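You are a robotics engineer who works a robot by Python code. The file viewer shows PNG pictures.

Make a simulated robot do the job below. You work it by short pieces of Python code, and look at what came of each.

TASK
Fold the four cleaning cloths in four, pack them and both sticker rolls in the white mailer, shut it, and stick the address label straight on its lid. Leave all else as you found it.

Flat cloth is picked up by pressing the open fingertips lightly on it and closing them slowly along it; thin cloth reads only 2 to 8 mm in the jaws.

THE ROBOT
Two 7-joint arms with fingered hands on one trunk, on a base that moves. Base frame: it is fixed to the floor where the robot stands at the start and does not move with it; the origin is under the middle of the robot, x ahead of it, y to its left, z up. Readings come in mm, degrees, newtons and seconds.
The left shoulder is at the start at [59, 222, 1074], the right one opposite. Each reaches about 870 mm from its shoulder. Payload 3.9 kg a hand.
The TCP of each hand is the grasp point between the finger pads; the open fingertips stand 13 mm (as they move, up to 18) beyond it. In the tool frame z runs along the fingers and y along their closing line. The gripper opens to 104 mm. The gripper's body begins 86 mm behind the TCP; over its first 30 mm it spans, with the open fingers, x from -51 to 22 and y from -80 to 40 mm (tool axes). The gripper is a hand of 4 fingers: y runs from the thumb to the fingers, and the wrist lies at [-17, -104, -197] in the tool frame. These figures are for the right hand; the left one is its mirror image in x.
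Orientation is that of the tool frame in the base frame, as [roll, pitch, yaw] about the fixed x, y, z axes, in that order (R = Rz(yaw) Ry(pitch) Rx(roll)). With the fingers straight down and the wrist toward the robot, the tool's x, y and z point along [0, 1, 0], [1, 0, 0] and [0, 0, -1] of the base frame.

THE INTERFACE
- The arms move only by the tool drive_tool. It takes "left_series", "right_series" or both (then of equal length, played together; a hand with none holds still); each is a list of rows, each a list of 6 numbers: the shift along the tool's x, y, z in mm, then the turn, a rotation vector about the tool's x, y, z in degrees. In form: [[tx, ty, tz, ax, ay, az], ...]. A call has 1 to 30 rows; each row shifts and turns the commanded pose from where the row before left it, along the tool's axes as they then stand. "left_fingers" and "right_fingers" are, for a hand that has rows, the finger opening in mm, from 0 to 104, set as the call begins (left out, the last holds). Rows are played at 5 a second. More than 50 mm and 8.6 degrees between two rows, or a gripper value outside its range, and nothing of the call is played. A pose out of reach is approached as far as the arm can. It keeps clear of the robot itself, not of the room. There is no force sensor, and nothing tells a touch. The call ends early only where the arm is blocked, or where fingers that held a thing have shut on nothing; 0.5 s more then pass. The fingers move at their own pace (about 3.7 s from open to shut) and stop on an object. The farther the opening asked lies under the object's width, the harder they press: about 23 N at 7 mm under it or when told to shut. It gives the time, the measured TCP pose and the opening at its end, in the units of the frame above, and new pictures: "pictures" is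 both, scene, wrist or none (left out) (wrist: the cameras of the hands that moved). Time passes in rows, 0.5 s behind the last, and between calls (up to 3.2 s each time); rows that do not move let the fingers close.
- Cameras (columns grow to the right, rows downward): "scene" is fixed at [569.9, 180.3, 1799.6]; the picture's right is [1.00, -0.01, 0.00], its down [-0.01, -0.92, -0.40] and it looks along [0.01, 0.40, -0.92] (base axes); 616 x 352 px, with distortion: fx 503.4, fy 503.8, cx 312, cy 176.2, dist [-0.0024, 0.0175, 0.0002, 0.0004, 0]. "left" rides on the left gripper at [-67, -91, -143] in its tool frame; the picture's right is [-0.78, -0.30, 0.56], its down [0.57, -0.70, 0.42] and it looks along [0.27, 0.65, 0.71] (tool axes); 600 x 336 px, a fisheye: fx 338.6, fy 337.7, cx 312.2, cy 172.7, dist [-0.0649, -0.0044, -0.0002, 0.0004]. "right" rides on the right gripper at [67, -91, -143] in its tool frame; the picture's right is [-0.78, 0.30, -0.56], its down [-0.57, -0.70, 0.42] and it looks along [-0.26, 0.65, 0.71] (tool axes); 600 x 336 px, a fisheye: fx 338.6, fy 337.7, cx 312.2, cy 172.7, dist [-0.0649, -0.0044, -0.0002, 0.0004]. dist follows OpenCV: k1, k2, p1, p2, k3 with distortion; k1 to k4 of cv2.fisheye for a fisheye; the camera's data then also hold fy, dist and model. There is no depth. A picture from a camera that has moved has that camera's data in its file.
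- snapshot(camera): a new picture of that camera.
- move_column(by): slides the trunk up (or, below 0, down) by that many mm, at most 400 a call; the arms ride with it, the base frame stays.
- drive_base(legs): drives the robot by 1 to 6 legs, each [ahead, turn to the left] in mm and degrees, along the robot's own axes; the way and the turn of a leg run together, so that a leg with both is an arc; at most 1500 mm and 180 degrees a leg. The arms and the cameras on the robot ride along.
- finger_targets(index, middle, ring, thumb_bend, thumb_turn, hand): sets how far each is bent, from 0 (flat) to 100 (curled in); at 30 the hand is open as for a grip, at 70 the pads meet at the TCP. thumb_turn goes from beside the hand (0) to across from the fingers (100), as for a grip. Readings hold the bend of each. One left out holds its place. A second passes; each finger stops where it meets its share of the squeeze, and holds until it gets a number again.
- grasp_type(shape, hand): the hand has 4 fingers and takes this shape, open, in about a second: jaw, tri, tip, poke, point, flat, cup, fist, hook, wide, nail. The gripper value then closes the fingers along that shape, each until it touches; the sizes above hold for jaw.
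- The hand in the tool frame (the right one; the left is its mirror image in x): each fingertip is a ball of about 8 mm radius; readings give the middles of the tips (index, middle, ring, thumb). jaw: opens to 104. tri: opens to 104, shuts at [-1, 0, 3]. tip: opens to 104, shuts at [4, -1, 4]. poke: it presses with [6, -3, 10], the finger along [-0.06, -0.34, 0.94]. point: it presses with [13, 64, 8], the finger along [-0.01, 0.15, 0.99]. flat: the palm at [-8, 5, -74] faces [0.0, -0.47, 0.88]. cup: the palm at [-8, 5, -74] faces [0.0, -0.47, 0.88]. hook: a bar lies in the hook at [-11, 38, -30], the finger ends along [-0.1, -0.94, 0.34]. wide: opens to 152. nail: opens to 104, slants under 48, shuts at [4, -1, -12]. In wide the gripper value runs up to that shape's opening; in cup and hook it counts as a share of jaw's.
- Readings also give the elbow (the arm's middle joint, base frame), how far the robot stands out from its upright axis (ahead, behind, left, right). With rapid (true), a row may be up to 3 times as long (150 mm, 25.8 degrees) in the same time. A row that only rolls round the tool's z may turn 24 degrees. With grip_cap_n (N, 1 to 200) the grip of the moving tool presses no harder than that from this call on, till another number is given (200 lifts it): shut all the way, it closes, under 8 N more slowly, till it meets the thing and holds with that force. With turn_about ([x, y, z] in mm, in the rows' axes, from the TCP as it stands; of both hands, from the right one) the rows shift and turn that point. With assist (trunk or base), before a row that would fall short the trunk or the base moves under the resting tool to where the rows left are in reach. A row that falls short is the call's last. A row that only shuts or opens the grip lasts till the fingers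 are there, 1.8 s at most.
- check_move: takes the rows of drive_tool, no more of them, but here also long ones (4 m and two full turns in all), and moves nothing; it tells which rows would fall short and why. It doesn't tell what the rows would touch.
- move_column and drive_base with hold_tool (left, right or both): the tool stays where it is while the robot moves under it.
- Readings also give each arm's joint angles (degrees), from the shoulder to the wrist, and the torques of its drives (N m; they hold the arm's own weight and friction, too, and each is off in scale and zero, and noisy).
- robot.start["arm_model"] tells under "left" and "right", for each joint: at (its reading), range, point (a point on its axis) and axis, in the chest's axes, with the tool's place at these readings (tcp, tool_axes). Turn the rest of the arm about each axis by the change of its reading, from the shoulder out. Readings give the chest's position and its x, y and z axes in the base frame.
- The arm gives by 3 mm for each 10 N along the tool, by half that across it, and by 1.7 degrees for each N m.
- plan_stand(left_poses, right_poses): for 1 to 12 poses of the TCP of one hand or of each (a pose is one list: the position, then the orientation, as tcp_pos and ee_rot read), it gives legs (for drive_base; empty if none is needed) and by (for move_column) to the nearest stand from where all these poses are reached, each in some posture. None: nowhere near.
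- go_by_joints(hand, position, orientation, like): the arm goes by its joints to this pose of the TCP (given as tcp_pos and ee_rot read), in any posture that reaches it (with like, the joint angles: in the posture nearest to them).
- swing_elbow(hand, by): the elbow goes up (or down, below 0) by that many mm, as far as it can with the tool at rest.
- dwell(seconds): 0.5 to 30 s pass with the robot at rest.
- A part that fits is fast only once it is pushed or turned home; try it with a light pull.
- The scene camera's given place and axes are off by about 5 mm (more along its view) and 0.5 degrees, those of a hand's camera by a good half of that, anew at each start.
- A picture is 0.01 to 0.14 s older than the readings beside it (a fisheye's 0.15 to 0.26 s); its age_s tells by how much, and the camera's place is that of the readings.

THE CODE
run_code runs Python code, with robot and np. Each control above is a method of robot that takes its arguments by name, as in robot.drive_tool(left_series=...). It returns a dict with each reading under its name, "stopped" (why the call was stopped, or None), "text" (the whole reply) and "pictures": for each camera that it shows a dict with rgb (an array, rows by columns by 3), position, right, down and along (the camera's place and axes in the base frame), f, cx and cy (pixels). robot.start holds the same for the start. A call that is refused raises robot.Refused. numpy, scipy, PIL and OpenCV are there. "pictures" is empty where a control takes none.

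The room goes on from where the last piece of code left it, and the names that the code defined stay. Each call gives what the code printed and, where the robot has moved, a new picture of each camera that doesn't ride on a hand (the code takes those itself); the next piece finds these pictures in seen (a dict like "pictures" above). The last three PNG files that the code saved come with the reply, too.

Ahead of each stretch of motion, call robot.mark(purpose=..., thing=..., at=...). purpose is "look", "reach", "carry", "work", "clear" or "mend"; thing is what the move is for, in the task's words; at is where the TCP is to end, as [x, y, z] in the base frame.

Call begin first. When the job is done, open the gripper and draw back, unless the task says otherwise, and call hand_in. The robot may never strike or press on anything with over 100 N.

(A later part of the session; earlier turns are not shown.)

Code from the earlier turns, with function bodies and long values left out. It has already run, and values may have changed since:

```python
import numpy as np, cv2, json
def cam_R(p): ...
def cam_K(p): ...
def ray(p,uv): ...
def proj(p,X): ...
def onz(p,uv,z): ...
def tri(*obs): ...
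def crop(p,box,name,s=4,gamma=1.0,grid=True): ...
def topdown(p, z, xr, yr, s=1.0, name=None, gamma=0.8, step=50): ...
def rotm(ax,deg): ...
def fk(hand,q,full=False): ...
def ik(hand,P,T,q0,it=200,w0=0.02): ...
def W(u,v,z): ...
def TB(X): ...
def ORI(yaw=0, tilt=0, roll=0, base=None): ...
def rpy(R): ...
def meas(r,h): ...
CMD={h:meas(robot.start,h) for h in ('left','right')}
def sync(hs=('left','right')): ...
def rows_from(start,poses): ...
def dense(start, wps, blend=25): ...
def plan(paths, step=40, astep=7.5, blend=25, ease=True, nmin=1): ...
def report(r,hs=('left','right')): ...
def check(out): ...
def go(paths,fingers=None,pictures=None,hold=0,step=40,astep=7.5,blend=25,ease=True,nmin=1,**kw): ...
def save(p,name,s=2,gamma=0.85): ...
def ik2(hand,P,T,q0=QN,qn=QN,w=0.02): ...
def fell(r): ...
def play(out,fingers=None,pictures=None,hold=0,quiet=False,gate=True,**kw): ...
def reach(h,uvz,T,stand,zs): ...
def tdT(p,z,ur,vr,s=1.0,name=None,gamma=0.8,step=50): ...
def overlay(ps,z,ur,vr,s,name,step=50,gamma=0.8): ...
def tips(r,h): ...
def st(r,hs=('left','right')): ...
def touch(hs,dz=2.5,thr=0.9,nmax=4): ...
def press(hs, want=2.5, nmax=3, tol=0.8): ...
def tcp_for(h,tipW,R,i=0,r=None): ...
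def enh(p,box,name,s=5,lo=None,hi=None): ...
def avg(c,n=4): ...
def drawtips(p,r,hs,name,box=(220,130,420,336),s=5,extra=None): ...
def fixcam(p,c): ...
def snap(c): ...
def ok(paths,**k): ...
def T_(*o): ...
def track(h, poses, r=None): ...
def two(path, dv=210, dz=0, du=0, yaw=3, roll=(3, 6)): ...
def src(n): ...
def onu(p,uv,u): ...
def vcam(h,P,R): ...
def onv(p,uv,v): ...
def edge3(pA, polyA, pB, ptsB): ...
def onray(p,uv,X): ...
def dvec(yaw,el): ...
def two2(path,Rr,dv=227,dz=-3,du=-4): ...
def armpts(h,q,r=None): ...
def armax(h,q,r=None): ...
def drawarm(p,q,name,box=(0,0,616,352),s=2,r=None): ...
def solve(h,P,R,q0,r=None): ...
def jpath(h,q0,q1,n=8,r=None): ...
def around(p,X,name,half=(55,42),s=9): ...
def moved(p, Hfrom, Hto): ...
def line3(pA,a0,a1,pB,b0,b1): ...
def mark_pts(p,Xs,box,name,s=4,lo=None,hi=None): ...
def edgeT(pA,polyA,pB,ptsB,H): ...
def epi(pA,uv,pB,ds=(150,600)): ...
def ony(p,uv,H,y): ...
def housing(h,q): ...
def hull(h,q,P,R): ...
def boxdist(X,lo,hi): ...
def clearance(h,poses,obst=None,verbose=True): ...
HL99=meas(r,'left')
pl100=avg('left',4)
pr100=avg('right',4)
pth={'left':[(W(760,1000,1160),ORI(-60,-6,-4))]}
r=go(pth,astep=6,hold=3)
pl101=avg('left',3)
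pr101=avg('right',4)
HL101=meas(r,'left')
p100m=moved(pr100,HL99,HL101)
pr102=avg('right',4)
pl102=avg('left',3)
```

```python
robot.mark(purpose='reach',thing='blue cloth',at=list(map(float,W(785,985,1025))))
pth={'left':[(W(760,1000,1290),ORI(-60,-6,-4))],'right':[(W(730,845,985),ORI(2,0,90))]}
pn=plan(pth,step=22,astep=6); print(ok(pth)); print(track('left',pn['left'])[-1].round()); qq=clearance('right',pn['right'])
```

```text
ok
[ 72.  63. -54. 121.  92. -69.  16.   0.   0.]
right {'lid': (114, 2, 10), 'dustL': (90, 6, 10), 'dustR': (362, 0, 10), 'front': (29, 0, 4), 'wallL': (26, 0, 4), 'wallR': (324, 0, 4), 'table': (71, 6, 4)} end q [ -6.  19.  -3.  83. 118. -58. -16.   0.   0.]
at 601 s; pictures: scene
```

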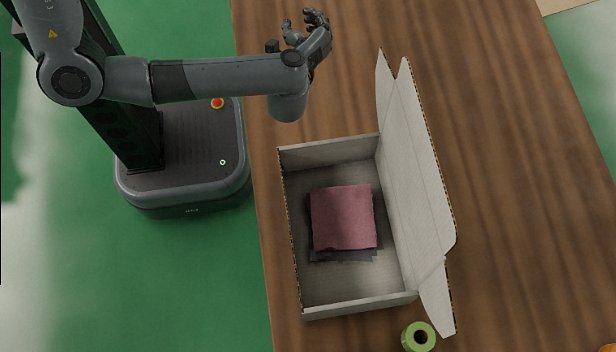

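```python
r=play(pn,hold=3)
pl103=avg('left',3); pr103=avg('right',4); HL103=meas(r,'left')
crop(pr103,(0,0,600,336),'a.png',2,0.8); around(pr103,W(775,985,1040),'b.png',(90,70),6)
```

```text
left uvz [ 760.2 1000.1 1291.4] err [0.2 0.1 1.4] aerr [ 0.2 -0.1 -0.3] gap 0.0 q [ 71.  63. -53. 121.  92. -69.  15.]
right uvz [730.  845.4 985.5] err [-0.   0.4  0.5] aerr [-0.2  0.1 -0. ] gap 28.2 q [ -6.  18.  -3.  82. 117. -58. -16.]
t 603.3
b.png [197. 201.] [ 645.9  699.8 1054. ]
at 603 s; pictures: scene, a.png, b.png
```

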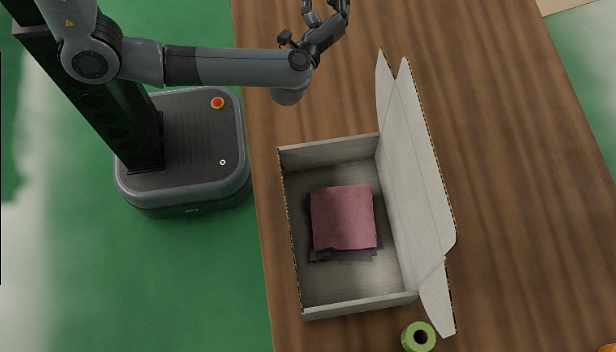

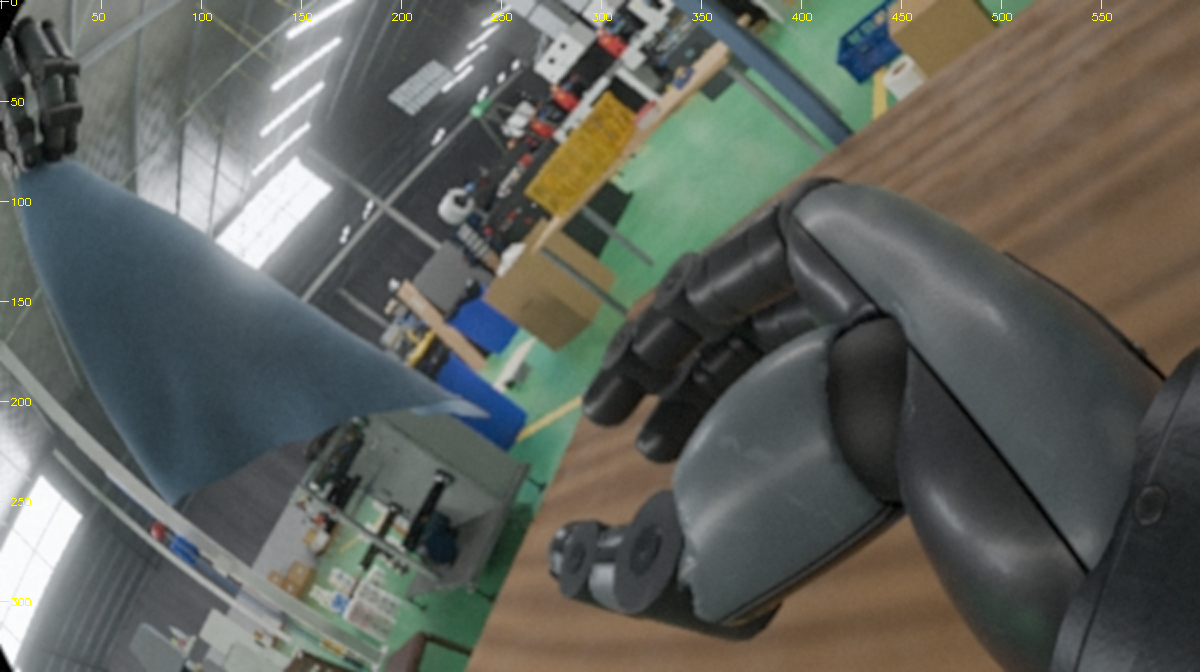

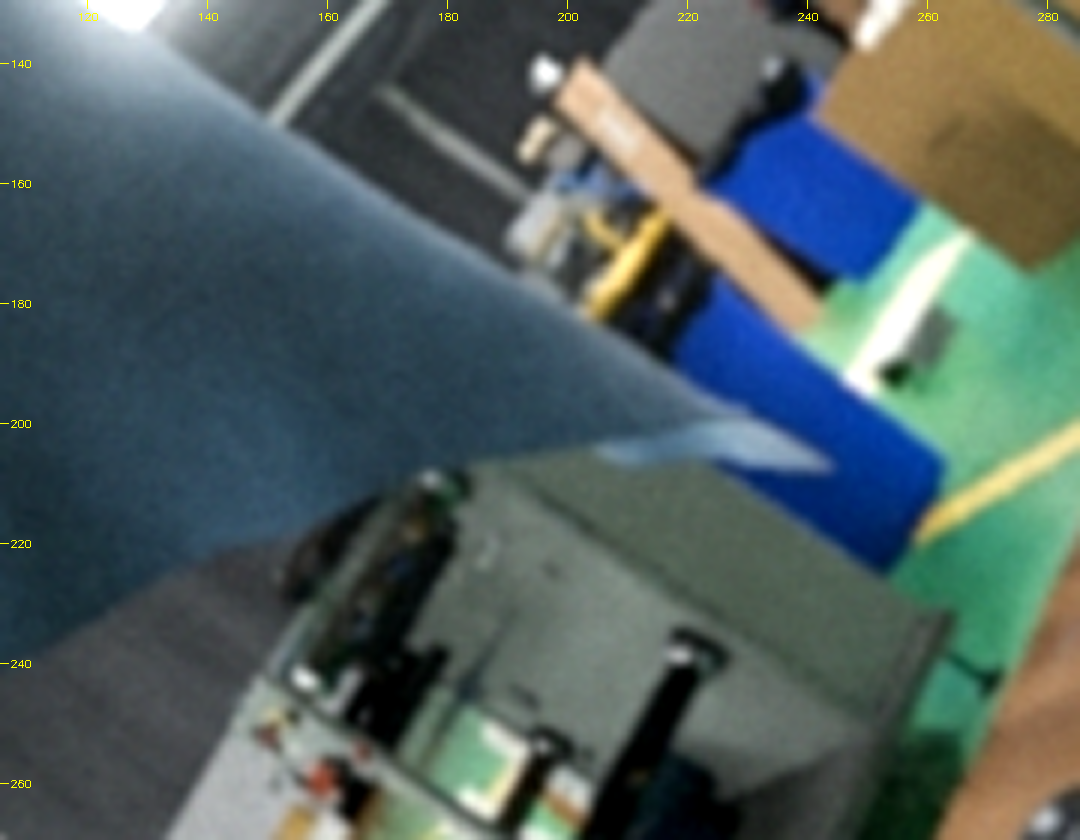

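```python
pr104=avg('right',4); pl104=avg('left',3)
enh(pr104,(185,180,265,225),'a.png',12,30,180)
p100m=moved(pr100,HL99,HL103); p102m=moved(pr102,HL101,HL103)
K=T_((p100m,(283,183)),(pr104,(245,207.5)))
print([(list(map(int,onv(pr104,(245,207.5),v)[0].round())),round(np.linalg.norm(W(*onv(pr104,(245,207.5),v)[0])-HL103[0])),np.ravel(proj(p102m,W(*onv(pr104,(245,207.5),v)[0]))).round(),np.ravel(proj(pl104,W(*onv(pr104,(245,207.5),v)[0]))).round()) for v in (950,975,1000,1025,1050)])
T_((p100m,(289,150)),(pr104,(228,199)))
T_((p100m,(289,150)),(pr104,(150,216)))
T_((p102m,(252,191)),(pr104,(158,214)))
T_((p102m,(173,203)),(pr104,(86,252)))
enh(pl104,(340,225,490,325),'b.png',7,40,200)
```

```text
[ 797.3  980.1 1000.6] [[1.5, 1.9], [-1.8, -2.9]] dist to right 151 to left 294
[([780, 950, 1004], 293, array([314., 194.]), array([403., 247.])), ([793, 975, 999], 296, array([308., 188.]), array([394., 265.])), ([806, 1000, 994], 301, array([302., 182.]), array([384., 283.])), ([820, 1025, 989], 309, array([298., 178.]), array([375., 301.])), ([833, 1050, 984], 320, array([293., 174.]), array([366., 317.]))]
[ 780.1  947.  1030.2] [[5.1, 6.9], [-7.0, -10.7]] dist to right 122 to left 267
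[ 724.2  947.7 1066.1] [[-0.2, -0.5], [0.4, 0.6]] dist to right 130 to left 234
[ 733.8  961.7 1062.6] [[0.4, -0.5], [-0.3, 0.7]] dist to right 140 to left 233
[ 677.5 1016.5 1104.8] [[-0.2, 0.4], [0.2, -0.5]] dist to right 215 to left 205
at 603 s; pictures: a.png, b.png
```

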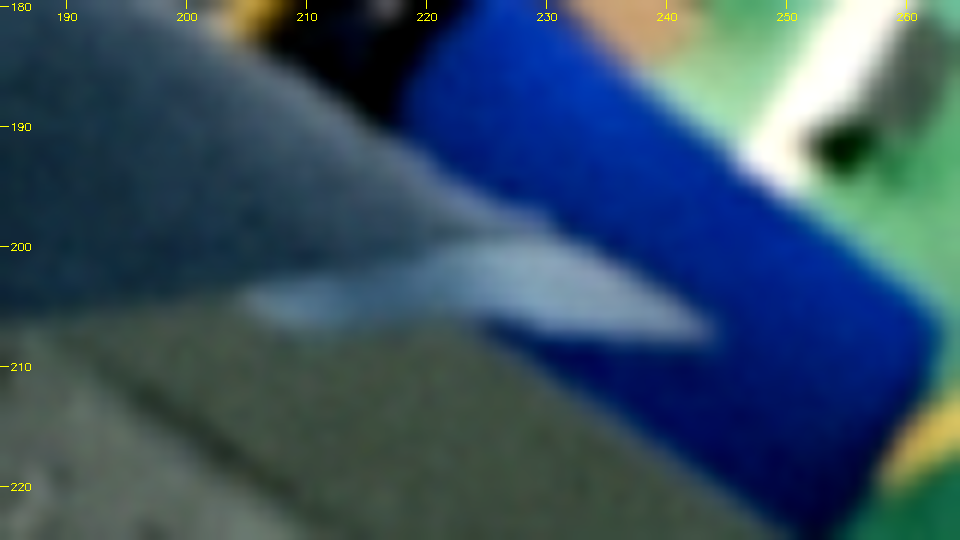

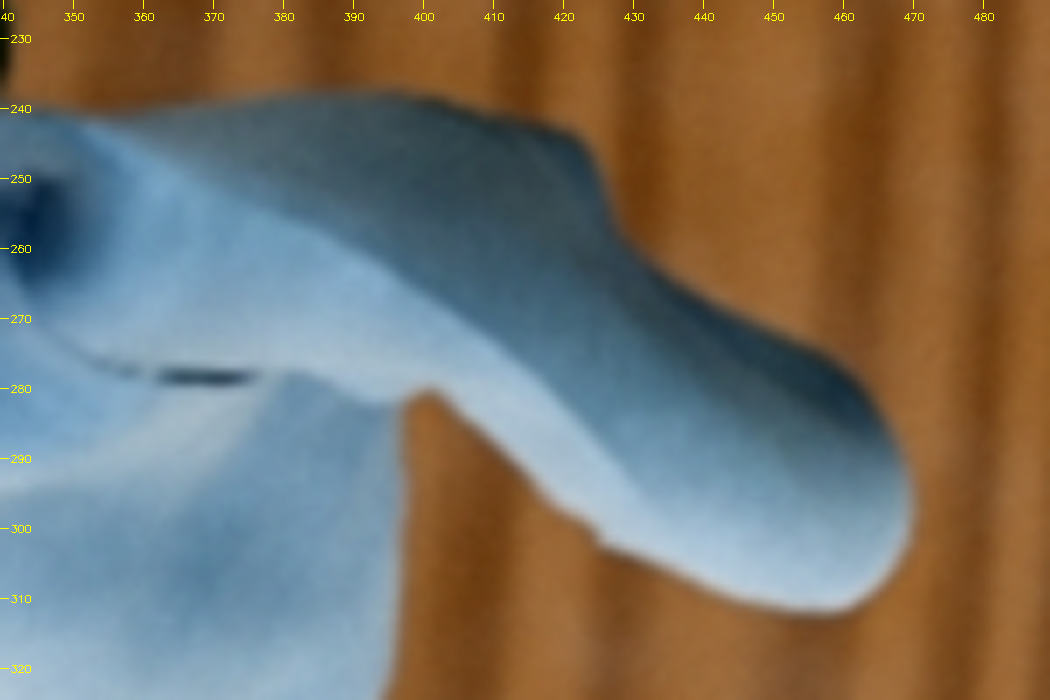

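```python
d1=line3(p100m,(283,183),(285,168),pr104,(245,207.5),(231,199))
d2=line3(p100m,(283,183),(255,189),pr104,(245,207.5),(222,206))
print(np.degrees(np.arccos(d1@d2)))
print('e1'); edge3(p100m,[(283,183),(285,168),(289,152)],pr104,[(238,203),(230,199),(215,201),(190,206),(170,209)])
print('e2'); edge3(p100m,[(283,183),(268,186),(255,189),(238,185),(222,183)],pr104,[(235,207.5),(222,206),(210,207),(205,205)])
print(TB(p100m['position']),TB(pr104['position']))
```

```text
dir [-0.3 -0.6  0.7] az -121 el 47 cond 1.0
dir [0.  0.9 0.5] az 88 el 31 cond 0.48
97.91518152931287
e1
(238, 203) [283. 182.] [ 795.   979.2 1005.9] [[0.0, -0.0], [0.0, 0.0]]
(230, 199) [284. 175.] [ 789.7  971.5 1015.6] [[0.0, 0.0], [-0.0, -0.0]]
(215, 201) [285. 170.] [ 776.4  965.9 1027.1] [[0.0, -0.0], [0.0, -0.0]]
(190, 206) [287. 161.] [ 755.1  957.1 1043.8] [[0.0, -0.0], [0.0, 0.0]]
(170, 209) [289. 153.] [ 739.7  949.7 1056.4] [[0.0, -0.0], [0.0, 0.0]]
e2
(235, 207.5) [283. 183.] [ 789.8  979.5 1007.1] [[0.4, 0.5], [-0.5, -0.8]]
(222, 206) [272. 185.] [ 788.8  991.4 1016.2] [[0.0, -0.0], [-0.0, -0.0]]
(210, 207) [262. 187.] [ 785.8 1002.7 1024.7] [[0.0, 0.0], [-0.0, -0.0]]
(205, 205) [254. 189.] [ 788.4 1011.3 1029.1] [[-0.0, -0.1], [0.1, 0.1]]
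[ 400.   956.4 1203.9] [ 645.9  699.8 1054. ]
at 603 s; pictures: none, as the robot has not moved
```

```python
Rp=ORI(-12,12,112); Pk=W(789,984,1019)
pre=Pk-Rp[:,2]*55; print(TB(pre),TB(Rp.T*100))
pth={'right':[(pre-Rp[:,2]*35+np.array([0,0,2.]),ORI(-8,8,106)),(pre,Rp),(Pk,Rp)]}
pn=plan(pth,step=22,astep=6); print(ok(pth)); qq=clearance('right',pn['right']); print(qq[::2].round())
```

```text
[782.6 933.2 998.8] [[-26.6 -32.6  90.7]
 [ 95.7 -20.3  20.8]
 [ 11.7  92.3  36.6]]
ok
right {'lid': (118, 0, 10), 'dustL': (72, 3, 10), 'dustR': (388, 0, 10), 'front': (89, 0, 12), 'wallL': (83, 0, 12), 'wallR': (371, 0, 10), 'table': (8, 5, 4)} end q [ 10.  -7.   8.  52. 129. -67. -46.   0.   0.]
[[ -4.  16.  -2.  79. 119. -59. -19.   0.   0.]
 [  2.   7.   3.  66. 124. -63. -30.   0.   0.]
 [  9.   0.   9.  52. 129. -70. -41.   0.   0.]
 [ 11.  -4.  10.  50. 130. -70. -46.   0.   0.]
 [ 10.  -7.   8.  52. 129. -67. -46.   0.   0.]]
at 603 s; pictures: scene
```

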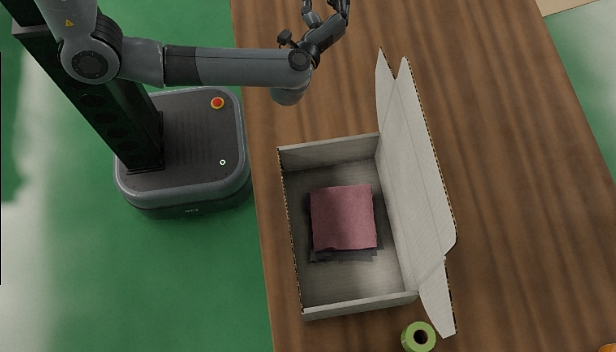

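```python
Pk=W(789,984,1059); pre=Pk-Rp[:,2]*55
pth={'right':[(pre-Rp[:,2]*35+np.array([0,0,-4.]),ORI(-8,8,106)),(pre,Rp)],'left':[(W(760,1000,1322),ORI(-60,-6,-4)),(W(760,1000,1330),ORI(-60,-6,-4))]}
pn=plan(pth,step=20,astep=5.5); print(ok(pth)); qq=clearance('right',pn['right'])
r=play(pn,hold=2)
pl105=avg('left',3); pr105=avg('right',4); HL105=meas(r,'left'); HR=meas(r,'right')
drawtips(pr105,r,['right'],'a.png',(170,150,370,310),5); enh(pl105,(340,170,490,325),'b.png',6,20,200)
print(proj(pr105,W(797,980,1040)))
```

```text
ok
right {'lid': (119, 0, 10), 'dustL': (78, 3, 10), 'dustR': (388, 0, 10), 'front': (88, 0, 12), 'wallL': (82, 0, 12), 'wallR': (371, 0, 10), 'table': (44, 7, 4)} end q [  4.  -3.   6.  65. 129. -65. -38.   0.   0.]
right uvz [ 782.7  933.9 1040. ] err [0.1 0.6 1.2] aerr [-0.1  0.2 -0.2] gap 28.2 q [  3.  -1.   4.  66. 132. -63. -38.]
left uvz [ 759.9  999.6 1331.6] err [-0.1 -0.4  1.6] aerr [ 0.1 -0.  -0.3] gap 0.0 q [ 76.  63. -51. 119.  97. -72.  15.]
t 605.6
[[297.2 264.1]]
at 606 s; pictures: scene, a.png, b.png
```

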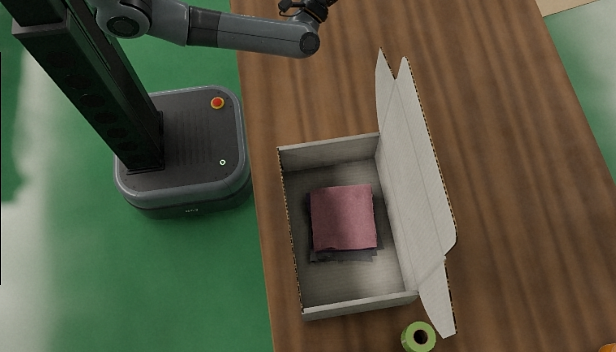

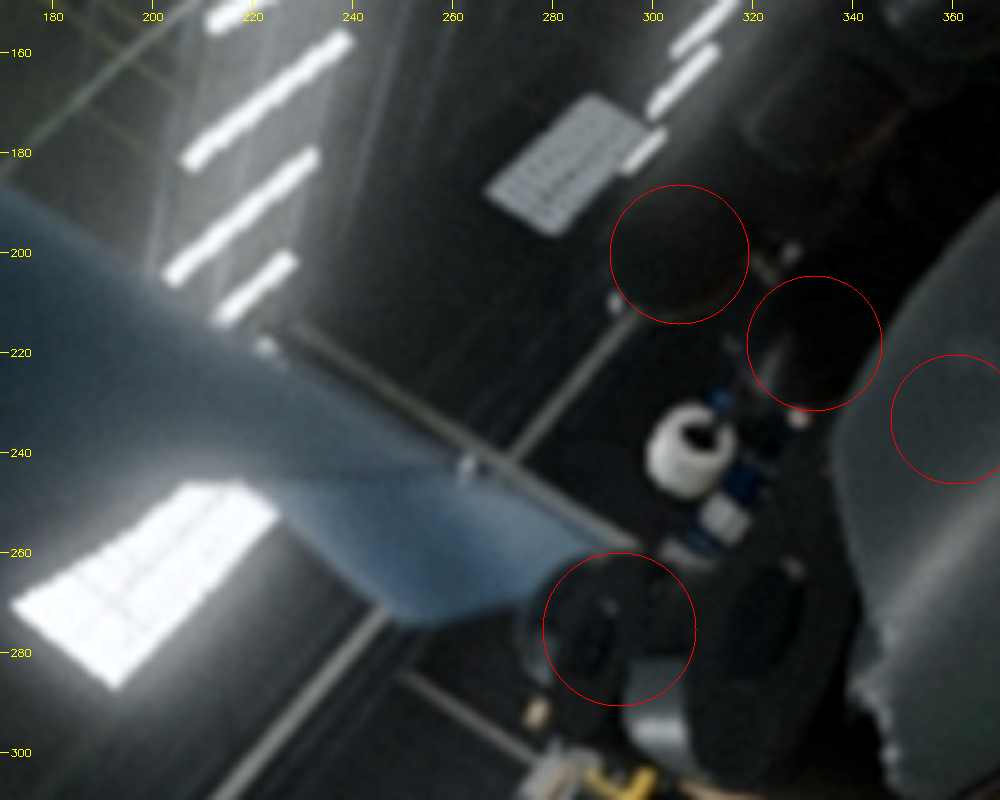

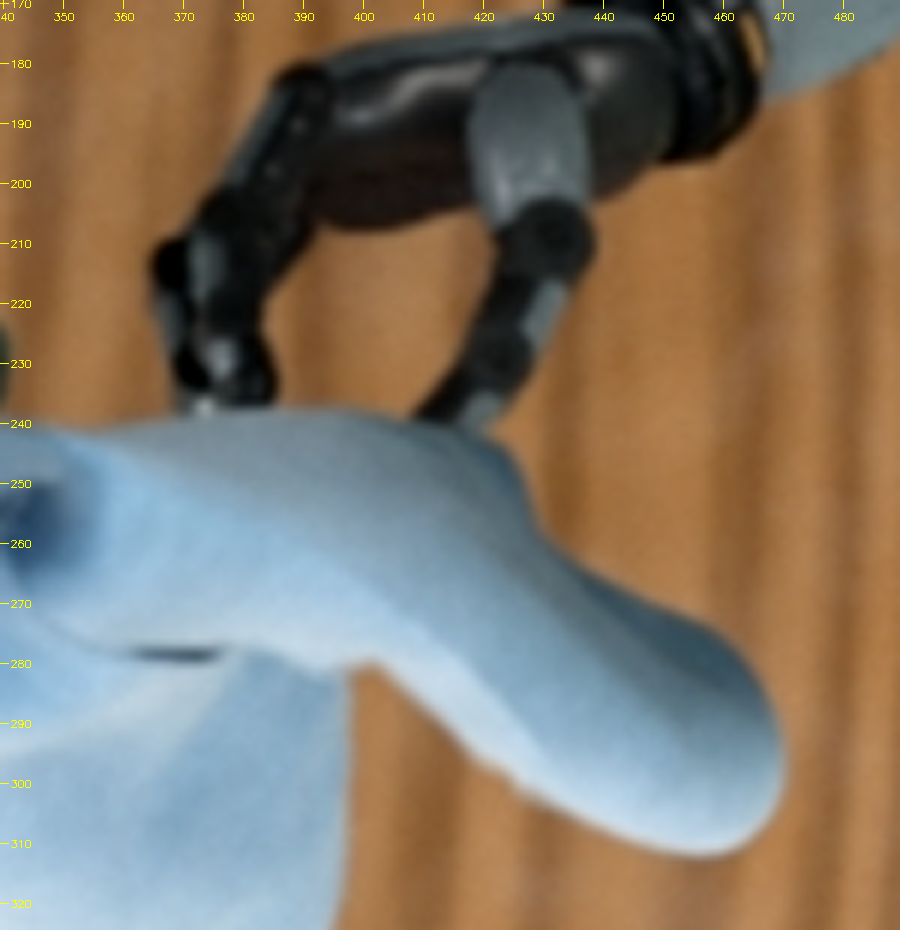

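```python
p104m=moved(pr104,HL103,HL105); p100m=moved(pr100,HL99,HL105)
enh(pr105,(180,220,320,300),'a.png',8,30,150)
print('near edge'); edgeT(p104m,[(245,207.5),(238,203),(230,199),(215,201),(190,206),(170,209),(150,218)],pr105,[(288,259),(275,251),(262,244),(245,244),(225,246),(205,246)],HR)
print('far edge'); edgeT(p104m,[(245,207.5),(235,207.5),(222,206),(210,207),(205,205)],pr105,[(274,270),(262,273),(251,275),(240,266)],HR)
print('near edge b'); edgeT(p100m,[(283,183),(285,168),(289,152),(286,144)],pr105,[(288,259),(275,251),(262,244),(245,244),(225,246)],HR)
print('far edge b'); edgeT(p100m,[(283,183),(268,186),(255,189),(238,185),(222,183)],pr105,[(274,270),(262,273),(251,275),(240,266)],HR)
for uv in [(297,265),(301,266),(305,268)]:
    X,e=tri((p104m,(245,207.5)),(pr105,uv)); print(uv,TB(X),((X-HR[0])@HR[1]).round(),e)
```

```text
near edge
(288, 259) [238. 203.] [ 792.9  975.1 1046.5] tool [-10.1   2.6  41.7] 0.2
(275, 251) [230. 199.] [ 788.8  969.7 1055.6] tool [ 1.   1.6 39.5] 0.4
(262, 244) [224. 200.] [ 777.5  956.  1062.2] tool [14.4 -5.  27.9] 0.3
(245, 244) [213. 201.] [ 770.1  955.2 1069.5] tool [ 23.2 -10.4  28.9] 0.4
(225, 246) [201. 204.] [ 761.8  956.  1077.5] tool [ 32.5 -16.9  31.6] 0.2
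(205, 246) [188. 206.] [ 753.   954.6 1085.4] tool [ 42.4 -23.4  32.1] 0.2
far edge
(274, 270) [226. 206.] [ 793.4  995.9 1051.7] tool [-12.2  -0.2  62.8] 0.0
(262, 273) [217. 206.] [ 793.  1007.4 1058.5] tool [-9.7 -1.6 75.9] 0.0
(251, 275) [208. 206.] [ 792.2 1017.5 1065.4] tool [-6.5 -3.  87.6] 0.0
(240, 266) [205. 205.] [ 779.7  993.5 1071.1] tool [ 9.8 -8.8 66. ] 2.4
near edge b
(288, 259) [283. 182.] [ 794.6  977.4 1046.7] tool [-11.1   3.7  44.1] 0.0
(275, 251) [284. 175.] [ 789.3  970.5 1055.7] tool [ 0.7  2.  40.3] 0.0
(262, 244) [285. 169.] [ 784.   964.6 1063.8] tool [11.3 -0.3 37.2] 0.0
(245, 244) [285. 166.] [ 774.5  961.3 1071. ] tool [21.5 -7.2 35.6] 0.0
(225, 246) [286. 164.] [ 763.3  958.5 1078.2] tool [ 31.9 -15.9  34.3] 0.1
far edge b
(274, 270) [283. 183.] [ 782.4  978.2 1050.7] tool [-4.5 -7.3 44.8] 3.1
(262, 273) [283. 183.] [ 774.6  977.5 1055.1] tool [  1.7 -13.7  44.8] 1.7
(251, 275) [283. 183.] [ 768.3  977.4 1059.1] tool [  7.1 -18.9  45.4] 0.0
(240, 266) [247. 187.] [ 792.6 1016.3 1076. ] tool [ 3.4 -0.2 90.4] 0.0
(297, 265) [ 792.3  974.1 1039.2] [-16.   1.  38.] [[-0.4, 0.1], [0.6, -0.3]]
(301, 266) [ 795.9  979.  1037.5] [-20.   3.  42.] [[0.7, -0.2], [-0.9, 0.3]]
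(305, 268) [ 800.5  986.1 1035.4] [-26.   5.  49.] [[1.6, -0.5], [-2.3, 0.8]]
at 606 s; pictures: a.png
```

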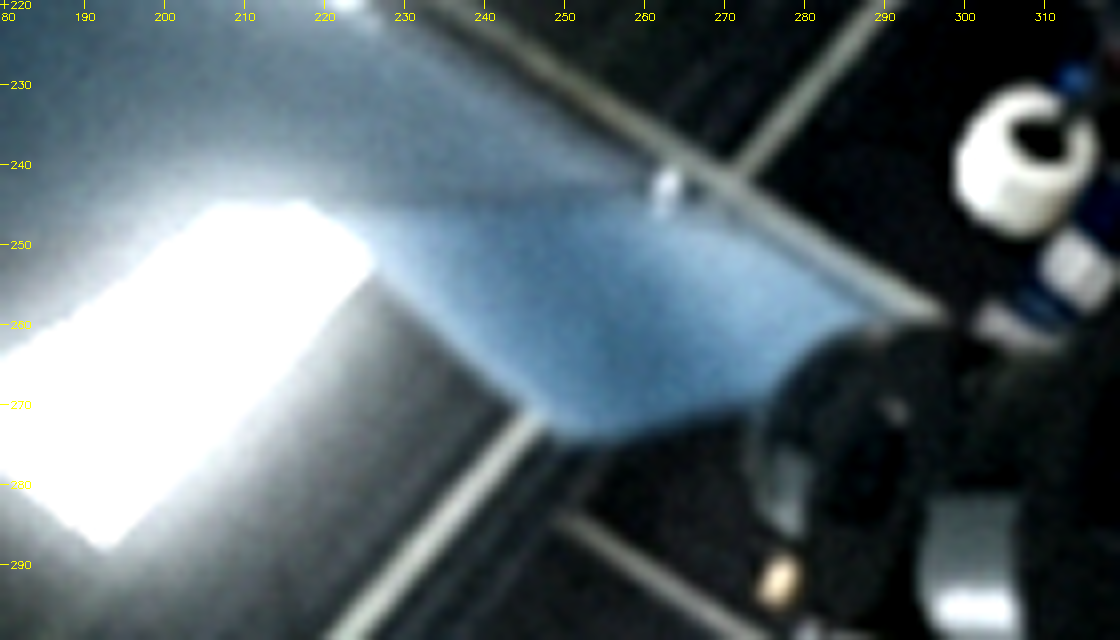

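```python
Pq=HR[0]+HR[1]@np.array([1,-1,54.5])-(HR[0]-CMD['right'][0])*0.5
r=go({'right':[(Pq,Rp)]},step=16,hold=1)
pr106=avg('right',4); HR=meas(r,'right')
drawtips(pr106,r,['right'],'a.png',(220,160,380,310),6)
print([ony(pr106,b,HR,2) for b in [(290,220)]])
```

```text
right uvz [ 788.1  984.6 1061.1] err [0.  0.9 1.1] aerr [-0.2 -0.3 -0.2] gap 28.2 q [  4.  -0.  -6.  68. 139. -55. -44.]
t 608.3
[array([14.,  2., -0.])]
at 608 s; pictures: scene, a.png
```

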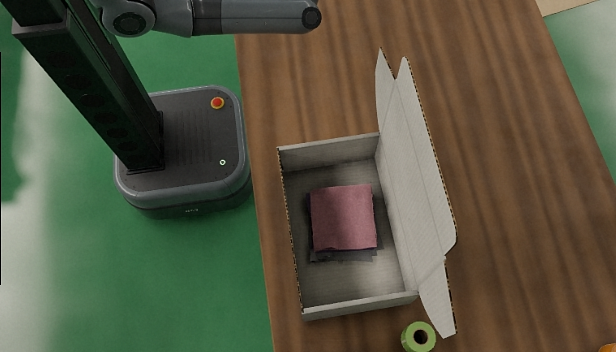

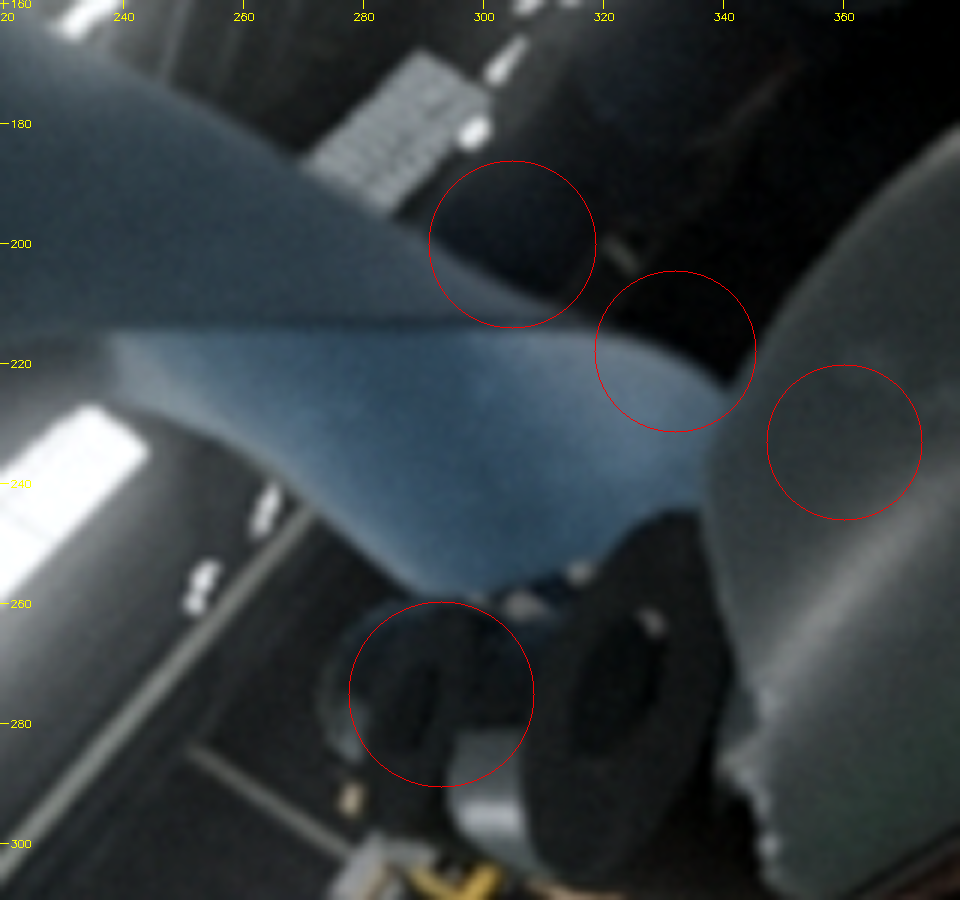

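```python
print('near'); edgeT(pr105,[(300,266),(288,259),(275,251),(262,244),(245,244),(225,246),(205,246)],pr106,[(340,225),(330,218),(315,214),(295,214),(270,214)],HR)
print('near'); edgeT(p104m,[(245,207.5),(238,203),(230,199),(215,201),(190,206),(170,209),(150,218)],pr106,[(340,225),(330,218),(315,214),(295,214),(270,214)],HR)
print('far'); edgeT(p104m,[(245,207.5),(235,207.5),(222,206),(210,207),(205,205)],pr106,[(318,253),(305,257),(293,259)],HR)
```

```text
near
(340, 225) [279. 253.] [ 779.4  957.1 1051.1] tool [  2.1  -4.7 -30.1] 0.2
(330, 218) [270. 248.] [ 777.   954.2 1056.5] tool [  8.6  -5.3 -31.1] 0.3
(315, 214) [260. 244.] [ 780.1  960.1 1063.7] tool [ 12.4  -2.  -22.6] 0.1
(295, 214) [244. 244.] [ 773.6  960.5 1071.1] tool [ 20.8  -6.8 -20.4] 0.0
(270, 214) [222. 246.] [ 758.6  952.9 1077.8] tool [ 33.4 -18.1 -26.7] 0.0
near
(340, 225) [236. 202.] [ 786.6  963.9 1051. ] tool [ -2.1   0.7 -23. ] 0.4
(330, 218) [230. 199.] [ 784.4  961.2 1056.8] tool [  4.6   0.4 -23.6] 0.3
(315, 214) [222. 200.] [ 776.7  956.8 1063.4] tool [ 14.1  -4.7 -26.2] 0.3
(295, 214) [212. 202.] [ 769.7  956.4 1070.3] tool [ 22.4  -9.8 -24.9] 0.2
(270, 214) [199. 204.] [ 760.5  955.2 1078.3] tool [ 32.6 -16.6 -24.2] 0.0
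far
(318, 253) [224. 206.] [ 794.1  999.6 1053.1] tool [-13.7   0.9  11.6] 0.1
(305, 257) [217. 206.] [ 793.6 1008.6 1058.4] tool [-11.6  -0.3  21.8] 0.0
(293, 259) [210. 207.] [ 790.6 1012.7 1063.7] tool [-7.3 -2.9 27.2] 0.2
at 608 s; pictures: none, as the robot has not moved
```

```python
r=go({'right':[(CMD['right'][0]+Rp@np.array([0.5,0,-5.]),Rp)]},fingers={'right':0},hold=7); st(r,['right'])
pr107=avg('right',3); enh(pr107,(200,160,380,310),'a.png',6,20,150)
```

```text
right uvz [ 787.9  979.7 1059.5] err [0.5 0.7 0.9] aerr [-0.2 -0.2 -0.2] gap 0.0 q [  4.  -0.  -5.  68. 139. -56. -43.]
t 610.6
right err [0.5 0.7 0.9] tipz [1068.4 1052.2 1033.8 1058.2] gap 0.0 tq [7.51, -1.99, -0.4, 7.69, 0.63, -1.2, -0.14] bend [70.0, 71.0, 72.0, 70.0, 100.0]
at 611 s; pictures: scene, a.png
```

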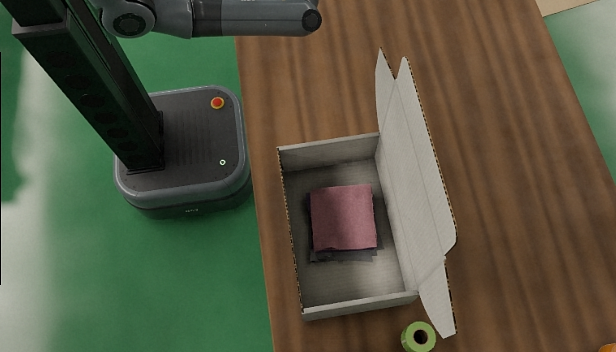

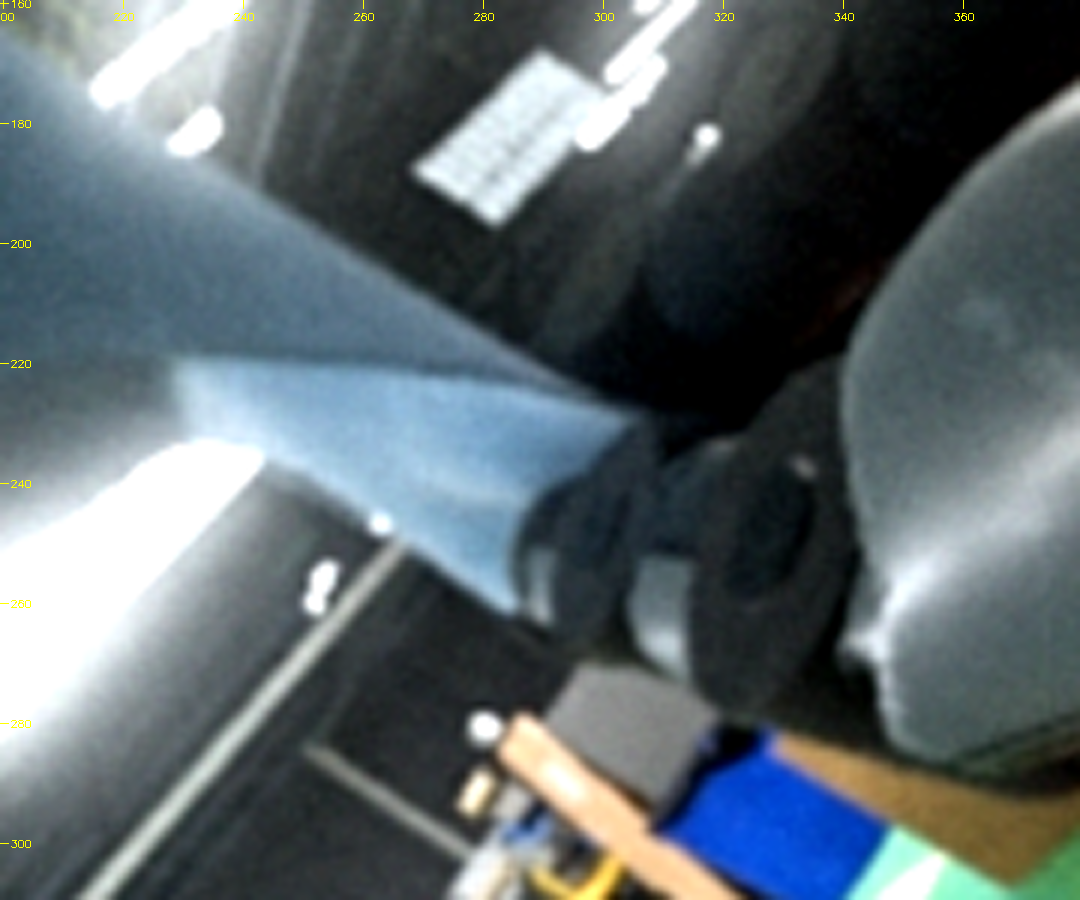

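```python
for yaw,tl,rl in [(-82,-15,-15),(-75,-15,-20),(-85,-25,-20)]:
    pth={'right':[(W(772,915,1092),ORI(-24,10,76)),(W(758,865,1135),ORI(-50,2,33)),(W(750,850,1165),ORI(yaw,tl,rl))],
         'left':[(W(755,1060,1290),ORI(-62,15,-2)),(W(745,1105,1160),ORI(-66,45,-4)),(W(738,1030,1005),ORI(-60,62,-10))]}
    pn=plan(pth,step=28,astep=7,blend=40)
    print(ok(pth),[round(np.linalg.norm(a[0]-b[0])) for a,b in zip(pn['left'],pn['right'])])
    qq=clearance('right',pn['right']); print(qq[::4].round()); print(track('left',pn['left'])[::5].round())
```

```text
right hand would fall short: row 9, 10, 11, 12, 13, 14, 15, 16, 17, 18, 19, 20, 21 (row 9: joint 5 at its end (1 is at the shoulde [268, 259, 252, 247, 243, 238, 234, 230, 226, 223, 223, 226, 228, 230, 229, 227, 223, 221, 221, 224, 229, 237, 241]
right {'lid': (196, 0, 0), 'dustL': (120, 0, 10), 'dustR': (447, 10, 5), 'front': (192, 0, 9), 'wallL': (187, 0, 10), 'wallR': (415, 11, 5), 'table': (77, 0, 4)} end q [  35.  -23.   12.  108.  102.  115. -142.  121.   20.]
[[   1.    2.   -7.   74.  138.  -51.  -42.    0.    0.]
 [  -7.   29.  -25.  111.  129.   -3.  -27.    0.    0.]
 [  12.   58.  -43.  129.  164.   44.  -42.    4.    2.]
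 [  -4.   20.  -19.  134.  164.   77.  -96.   28.    7.]
 [  11.    2.  -14.  128.  157.  112. -110.    0.    0.]
 [  25.  -23.    3.  115.  115.  115. -137.   66.   12.]]
[[  74.   65.  -51.  121.   97.  -70.   15.    0.    0.]
 [  52.   84.  -42.  133.   99.  -42.   -1.    0.    0.]
 [  21.   84.  -27.  128.  130.  -26.  -48.    0.    0.]
 [   2.   59.  -17.  112.  140.  -41.  -82.    0.    0.]
 [   2.   37.  -20.   93.  141.  -52. -101.    0.    0.]]
right hand would fall short: row 10, 11, 12, 13, 14, 15, 16, 17, 18, 19, 20, 21, 22 (row 10: joint 5 at its end (1 is at the shoul [268, 259, 252, 247, 242, 237, 233, 230, 226, 223, 223, 226, 229, 230, 229, 226, 223, 221, 222, 224, 229, 237, 241]
right {'lid': (196, 0, 0), 'dustL': (120, 0, 10), 'dustR': (448, 10, 5), 'front': (192, 0, 9), 'wallL': (187, 0, 10), 'wallR': (417, 10, 5), 'table': (77, 0, 4)} end q [  36.  -23.   13.  105.  100.  115. -151.  117.   18.]
[[   1.    2.   -7.   74.  138.  -51.  -42.    0.    0.]
 [  -7.   30.  -26.  111.  129.   -2.  -26.    0.    0.]
 [  13.   58.  -43.  129.  164.   45.  -42.    6.    2.]
 [  -4.   17.  -18.  134.  164.   78.  -98.   23.    6.]
 [  12.    3.  -14.  127.  159.  114. -113.    0.    0.]
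 [  27.  -23.    4.  113.  113.  115. -144.   67.   12.]]
[[  74.   65.  -51.  121.   97.  -70.   15.    0.    0.]
 [  51.   85.  -42.  133.   99.  -42.   -2.    0.    0.]
 [  20.   84.  -26.  128.  130.  -27.  -49.    0.    0.]
 [   2.   58.  -17.  112.  140.  -41.  -82.    0.    0.]
 [   2.   37.  -20.   92.  141.  -52. -101.    0.    0.]]
right hand would fall short: row 9, 10, 11, 12, 13, 14, 15, 16, 17, 18, 19, 20, 21, 22 (row 9: joint 5 at its end (1 is at the sho [268, 259, 252, 248, 243, 238, 234, 230, 226, 223, 223, 225, 228, 230, 229, 227, 224, 222, 221, 222, 225, 230, 237, 241]
right {'lid': (196, 0, 0), 'dustL': (120, 0, 10), 'dustR': (446, 10, 5), 'front': (192, 0, 9), 'wallL': (187, 0, 10), 'wallR': (414, 11, 5), 'table': (77, 0, 4)} end q [  44.  -23.   27.  108.   98.  115. -149.  167.   25.]
[[   1.    2.   -7.   74.  138.  -51.  -42.    0.    0.]
 [  -7.   29.  -25.  111.  128.   -4.  -27.    0.    0.]
 [  12.   58.  -42.  128.  164.   44.  -42.    3.    1.]
 [  -3.   22.  -19.  134.  164.   77.  -94.   32.    8.]
 [  10.    2.  -12.  128.  161.  110. -110.    0.    0.]
 [  25.  -23.    8.  117.  123.  115. -138.   67.   13.]]
[[ 74.  65. -51. 121.  97. -70.  15.   0.   0.]
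 [ 52.  84. -42. 133.  99. -43.  -1.   0.   0.]
 [ 21.  85. -27. 128. 129. -26. -47.   0.   0.]
 [  2.  60. -17. 113. 140. -40. -81.   0.   0.]
 [  1.  40. -20.  96. 140. -50. -98.   0.   0.]]
at 615 s; pictures: scene
```

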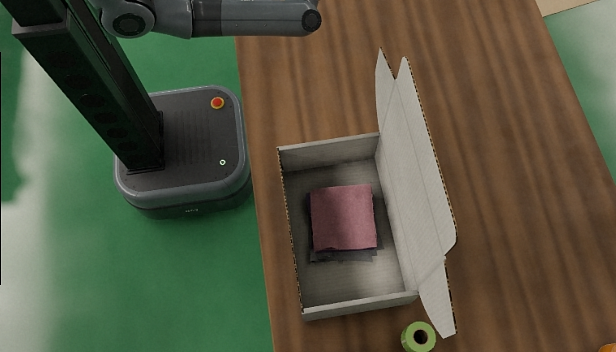

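```python
def mk(yaw,tl,rl,P=(750,850,1165)):
    return {'right':[(W(775,915,1092),ORI(-6,2,74)),(W(762,865,1135),ORI(-8,-8,28)),(W(755,850,1155),ORI(-42,tl*0.6,rl*0.2)),(W(*P),ORI(yaw,tl,rl))],
         'left':[(W(755,1060,1290),ORI(-60,12,-2)),(W(745,1100,1190),ORI(-58,38,-4)),(W(735,1085,1085),ORI(-62,52,-6)),(W(P[0]-12,P[1]+180,1005),ORI(-60,62,-10))]}
for a in [(-82,-15,-15),(-82,0,-15),(-70,0,-20),(-82,-15,0),(-82,10,-10),(-82,0,-15,(800,800,1160)),(-82,-15,-15,(820,780,1160))]:
    pth=mk(*a); pn=plan(pth,step=28,astep=7,blend=40)
    print(a,ok(pth)); qq=track('right',pn['right']); print(qq[::6].round(),qq[-1].round())
```

```text
(-82, -15, -15) ok
[[   2.    3.   -8.   74.  138.  -51.  -40.    0.    0.]
 [  39.   70.  -67.  119.  148.   13.   -4.    0.    0.]
 [ 140.   26. -147.  128.  164.   25.   43.   88.   12.]
 [ 156.   -6. -147.  118.  162.  -18.   95.   66.    7.]
 [ 139.   16. -147.  102.  153.  -57.  120.    0.    0.]] [ 139.   16. -147.  102.  153.  -57.  120.    0.    0.]
(-82, 0, -15) ok
[[   2.    3.   -8.   74.  138.  -51.  -40.    0.    0.]
 [  37.   70.  -66.  118.  146.   12.   -4.    0.    0.]
 [ 138.   28. -147.  128.  164.   25.   40.   82.   11.]
 [ 162.  -19. -147.  121.  164.   -9.  101.   53.    6.]
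 [ 142.    3. -147.  100.  151.  -61.  127.    2.    0.]] [ 140.    4. -147.   97.  152.  -65.  128.    0.    0.]
(-70, 0, -20) ok
[[   2.    3.   -8.   74.  138.  -51.  -40.    0.    0.]
 [  36.   69.  -65.  118.  145.   12.   -3.    0.    0.]
 [ 137.   30. -147.  127.  164.   25.   39.   77.   11.]
 [ 162.  -18. -147.  122.  164.   -7.   99.   56.    6.]
 [ 141.    2. -147.   99.  149.  -63.  118.    1.    0.]] [ 141.    2. -147.   99.  149.  -63.  118.    1.    0.]
(-82, -15, 0) ok
[[   2.    3.   -8.   74.  138.  -51.  -40.    0.    0.]
 [  38.   70.  -67.  118.  147.   13.   -4.    0.    0.]
 [ 139.   27. -147.  128.  164.   25.   42.   85.   12.]
 [ 157.   -6. -147.  120.  163.  -14.   96.   68.    8.]
 [ 147.   14. -147.  115.  147.  -39.  137.   12.    1.]] [ 147.   14. -147.  115.  147.  -39.  137.   12.    1.]
(-82, 10, -10) ok
[[   2.    3.   -8.   74.  138.  -51.  -40.    0.    0.]
 [  38.   70.  -67.  118.  147.   13.   -4.    0.    0.]
 [ 140.   26. -147.  128.  164.   26.   43.   89.   12.]
 [ 167.  -23. -147.  123.  163.   -7.  109.   33.    5.]
 [ 145.   -6. -147.  100.  151.  -61.  134.    9.    1.]] [ 143.   -4. -147.   98.  150.  -66.  136.    3.    0.]
(-82, 0, -15, (800, 800, 1160)) ok
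[[   2.    3.   -8.   74.  138.  -51.  -40.    0.    0.]
 [  37.   70.  -66.  118.  146.   12.   -4.    0.    0.]
 [ 138.   28. -147.  128.  164.   25.   40.   82.   11.]
 [ 161.  -18. -147.  121.  164.   -9.  100.   62.    7.]
 [ 132.   15. -147.   96.  135.  -65.  128.    1.    0.]] [ 130.   15. -147.   92.  137.  -68.  128.    0.    0.]
(-82, -15, -15, (820, 780, 1160)) ok
[[   2.    3.   -8.   74.  138.  -51.  -40.    0.    0.]
 [  35.   69.  -64.  118.  144.   12.   -3.    0.    0.]
 [ 137.   31. -147.  127.  164.   26.   38.   74.   10.]
 [ 155.   -6. -147.  120.  163.  -12.   90.   81.    9.]
 [ 128.   27. -146.   94.  136.  -61.  117.    0.    0.]] [ 127.   28. -146.   90.  138.  -64.  117.    0.    0.]
at 615 s; pictures: scene
```

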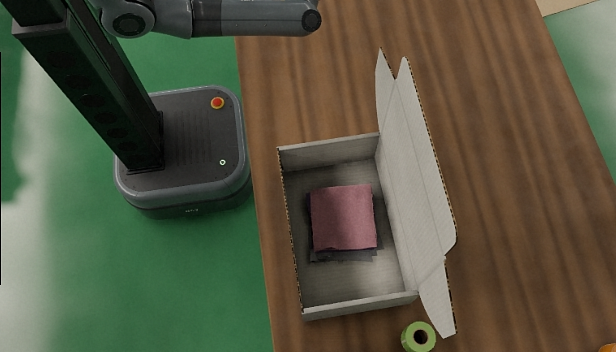

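```python
def mk(yaw,tl,rl,P=(750,850,1165)):
    return {'right':[(W(772,905,1085),ORI(12,-4,76)),(W(762,860,1130),ORI(16,-14,28)),(W(755,850,1155),ORI(-32,-10+tl*0.3,rl*0.2)),(W(*P),ORI(yaw,tl,rl))],
         'left':[(W(755,1055,1280),ORI(-56,12,-2)),(W(745,1095,1190),ORI(-54,38,-4)),(W(735,1085,1085),ORI(-60,52,-6)),(W(P[0]-12,P[1]+180,1005),ORI(-60,62,-10))]}
for a in [(-82,-15,-15),(-82,0,-15),(-70,0,-20),(-82,-15,0),(-82,10,-10),(-82,0,-15,(800,800,1160)),(-82,-15,-15,(820,780,1160))]:
    pth=mk(*a); pn=plan(pth,step=28,astep=7,blend=40)
    print(a,ok(pth)); qq=track('right',pn['right']); print(qq[::6].round(),qq[-1].round())
```

```text
(-82, -15, -15) ok
[[   3.    3.   -8.   73.  138.  -53.  -39.    0.    0.]
 [  15.   50.  -34.  103.  119.  -31.   11.    0.    0.]
 [  40.   71.  -55.  121.   78.  -42.   53.    0.    0.]
 [  54.   64.  -62.  128.   56.  -81.   94.    0.    0.]
 [  62.   50.  -63.  118.   66. -113.  127.    0.    0.]] [  71.   48.  -68.  109.   85. -115.  149.    1.    0.]
(-82, 0, -15) ok
[[   3.    3.   -8.   73.  138.  -53.  -40.    0.    0.]
 [  14.   49.  -34.  103.  119.  -31.   10.    0.    0.]
 [  40.   71.  -55.  121.   78.  -41.   53.    0.    0.]
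 [  52.   65.  -62.  130.   52.  -79.   93.    0.    0.]
 [  64.   48.  -68.  120.   59. -115.  127.    3.    1.]] [  87.   42.  -87.  105.   91. -115.  156.    1.    0.]
(-70, 0, -20) ok
[[   3.    3.   -8.   73.  138.  -53.  -39.    0.    0.]
 [  15.   50.  -34.  104.  119.  -30.   11.    0.    0.]
 [  40.   71.  -55.  121.   77.  -42.   53.    0.    0.]
 [  53.   64.  -63.  129.   51.  -82.   95.    0.    0.]
 [  72.   47.  -75.  116.   66. -115.  129.    4.    1.]] [  87.   42.  -89.  106.   87. -115.  143.    1.    0.]
(-82, -15, 0) ok
[[   3.    3.   -8.   73.  138.  -53.  -39.    0.    0.]
 [  15.   50.  -34.  103.  119.  -31.   11.    0.    0.]
 [  40.   71.  -55.  121.   78.  -42.   53.    0.    0.]
 [  53.   65.  -62.  129.   55.  -80.   96.    0.    0.]
 [  58.   53.  -62.  124.   60. -109.  134.    0.    0.]] [  61.   50.  -62.  121.   69. -115.  158.    1.    0.]
(-82, 10, -10) ok
[[   3.    3.   -8.   73.  138.  -53.  -39.    0.    0.]
 [  15.   50.  -34.  103.  119.  -31.   11.    0.    0.]
 [  40.   71.  -55.  121.   78.  -42.   53.    0.    0.]
 [  51.   65.  -63.  131.   48.  -81.   96.    0.    0.]
 [  68.   48.  -75.  121.   56. -115.  133.    5.    1.]] [  94.   38.  -96.  106.   91. -115.  163.    1.    0.]
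(-82, 0, -15, (800, 800, 1160)) ok
[[   3.    3.   -8.   73.  138.  -53.  -40.    0.    0.]
 [  14.   49.  -34.  103.  119.  -31.   10.    0.    0.]
 [  40.   71.  -55.  121.   78.  -41.   53.    0.    0.]
 [  52.   65.  -62.  130.   52.  -79.   93.    0.    0.]
 [  62.   49.  -67.  117.   56. -114.  122.    0.    0.]] [  82.   45.  -85.   97.   82. -115.  144.    1.    0.]
(-82, -15, -15, (820, 780, 1160)) ok
[[   3.    3.   -8.   73.  138.  -53.  -39.    0.    0.]
 [  15.   50.  -34.  103.  119.  -31.   11.    0.    0.]
 [  40.   71.  -55.  121.   78.  -42.   53.    0.    0.]
 [  54.   64.  -62.  128.   56.  -81.   94.    0.    0.]
 [  62.   53.  -63.  112.   65. -109.  120.    0.    0.]] [  67.   48.  -64.   95.   74. -115.  131.    1.    0.]
at 615 s; pictures: scene
```

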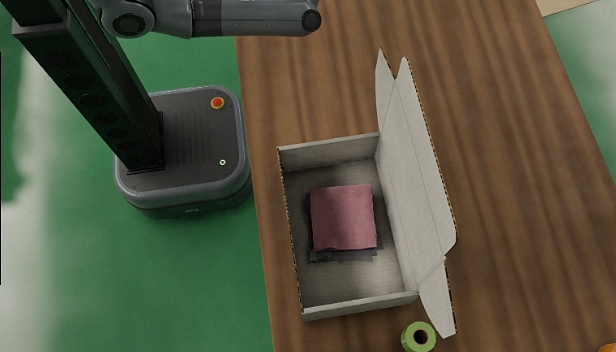

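```python
robot.mark(purpose='work',thing='blue cloth',at=list(map(float,W(770,825,1162))))
pth=mk(-72,-15,-15,(770,825,1162))
pn=plan(pth,step=26,astep=6.5,blend=40)
print(ok(pth),[round(np.linalg.norm(a[0]-b[0])) for a,b in zip(pn['left'],pn['right'])]); qq=clearance('right',pn['right']); qq=clearance('left',pn['left'])
r=play(pn,hold=1)
pr108=avg('right',3); pl108=avg('left',3)
crop(pr108,(0,0,600,336),'a.png',2,0.8); crop(pl108,(0,0,600,336),'b.png',2,0.8)
```

```text
ok [269, 261, 254, 249, 246, 243, 240, 237, 235, 234, 232, 232, 232, 233, 234, 235, 236, 236, 236, 236, 238, 239, 240, 240, 240, 238, 237, 237, 238, 239]
right {'lid': (106, 10, 4), 'dustL': (49, 8, 4), 'dustR': (425, 9, 4), 'front': (188, 1, 9), 'wallL': (172, 5, 4), 'wallR': (412, 7, 5), 'table': (74, 0, 4)} end q [  68.   49.  -66.  108.   76. -115.  134.    1.    0.]
left {'lid': (442, 0, 19), 'dustL': (357, 29, 21), 'dustR': (766, 29, 21), 'front': (480, 29, 21), 'wallL': (454, 29, 21), 'wallR': (762, 29, 21), 'table': (45, 29, 0)} end q [   4.   24.  -16.   82.  132.  -58. -103.    0.    0.]
right uvz [ 769.1  825.7 1162.9] err [-0.9  0.7  0.9] aerr [-0.1 -0.2 -0.1] gap 0.0 q [  81.   53.  -80.  109.   86. -105.  136.]
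left uvz [ 757.7 1005.1 1006.7] err [-0.3  0.1  1.7] aerr [ 0.   0.1 -0.2] gap 0.0 q [   5.   25.  -17.   83.  133.  -57. -103.]
t 621.5
at 622 s; pictures: scene, a.png, b.png
```

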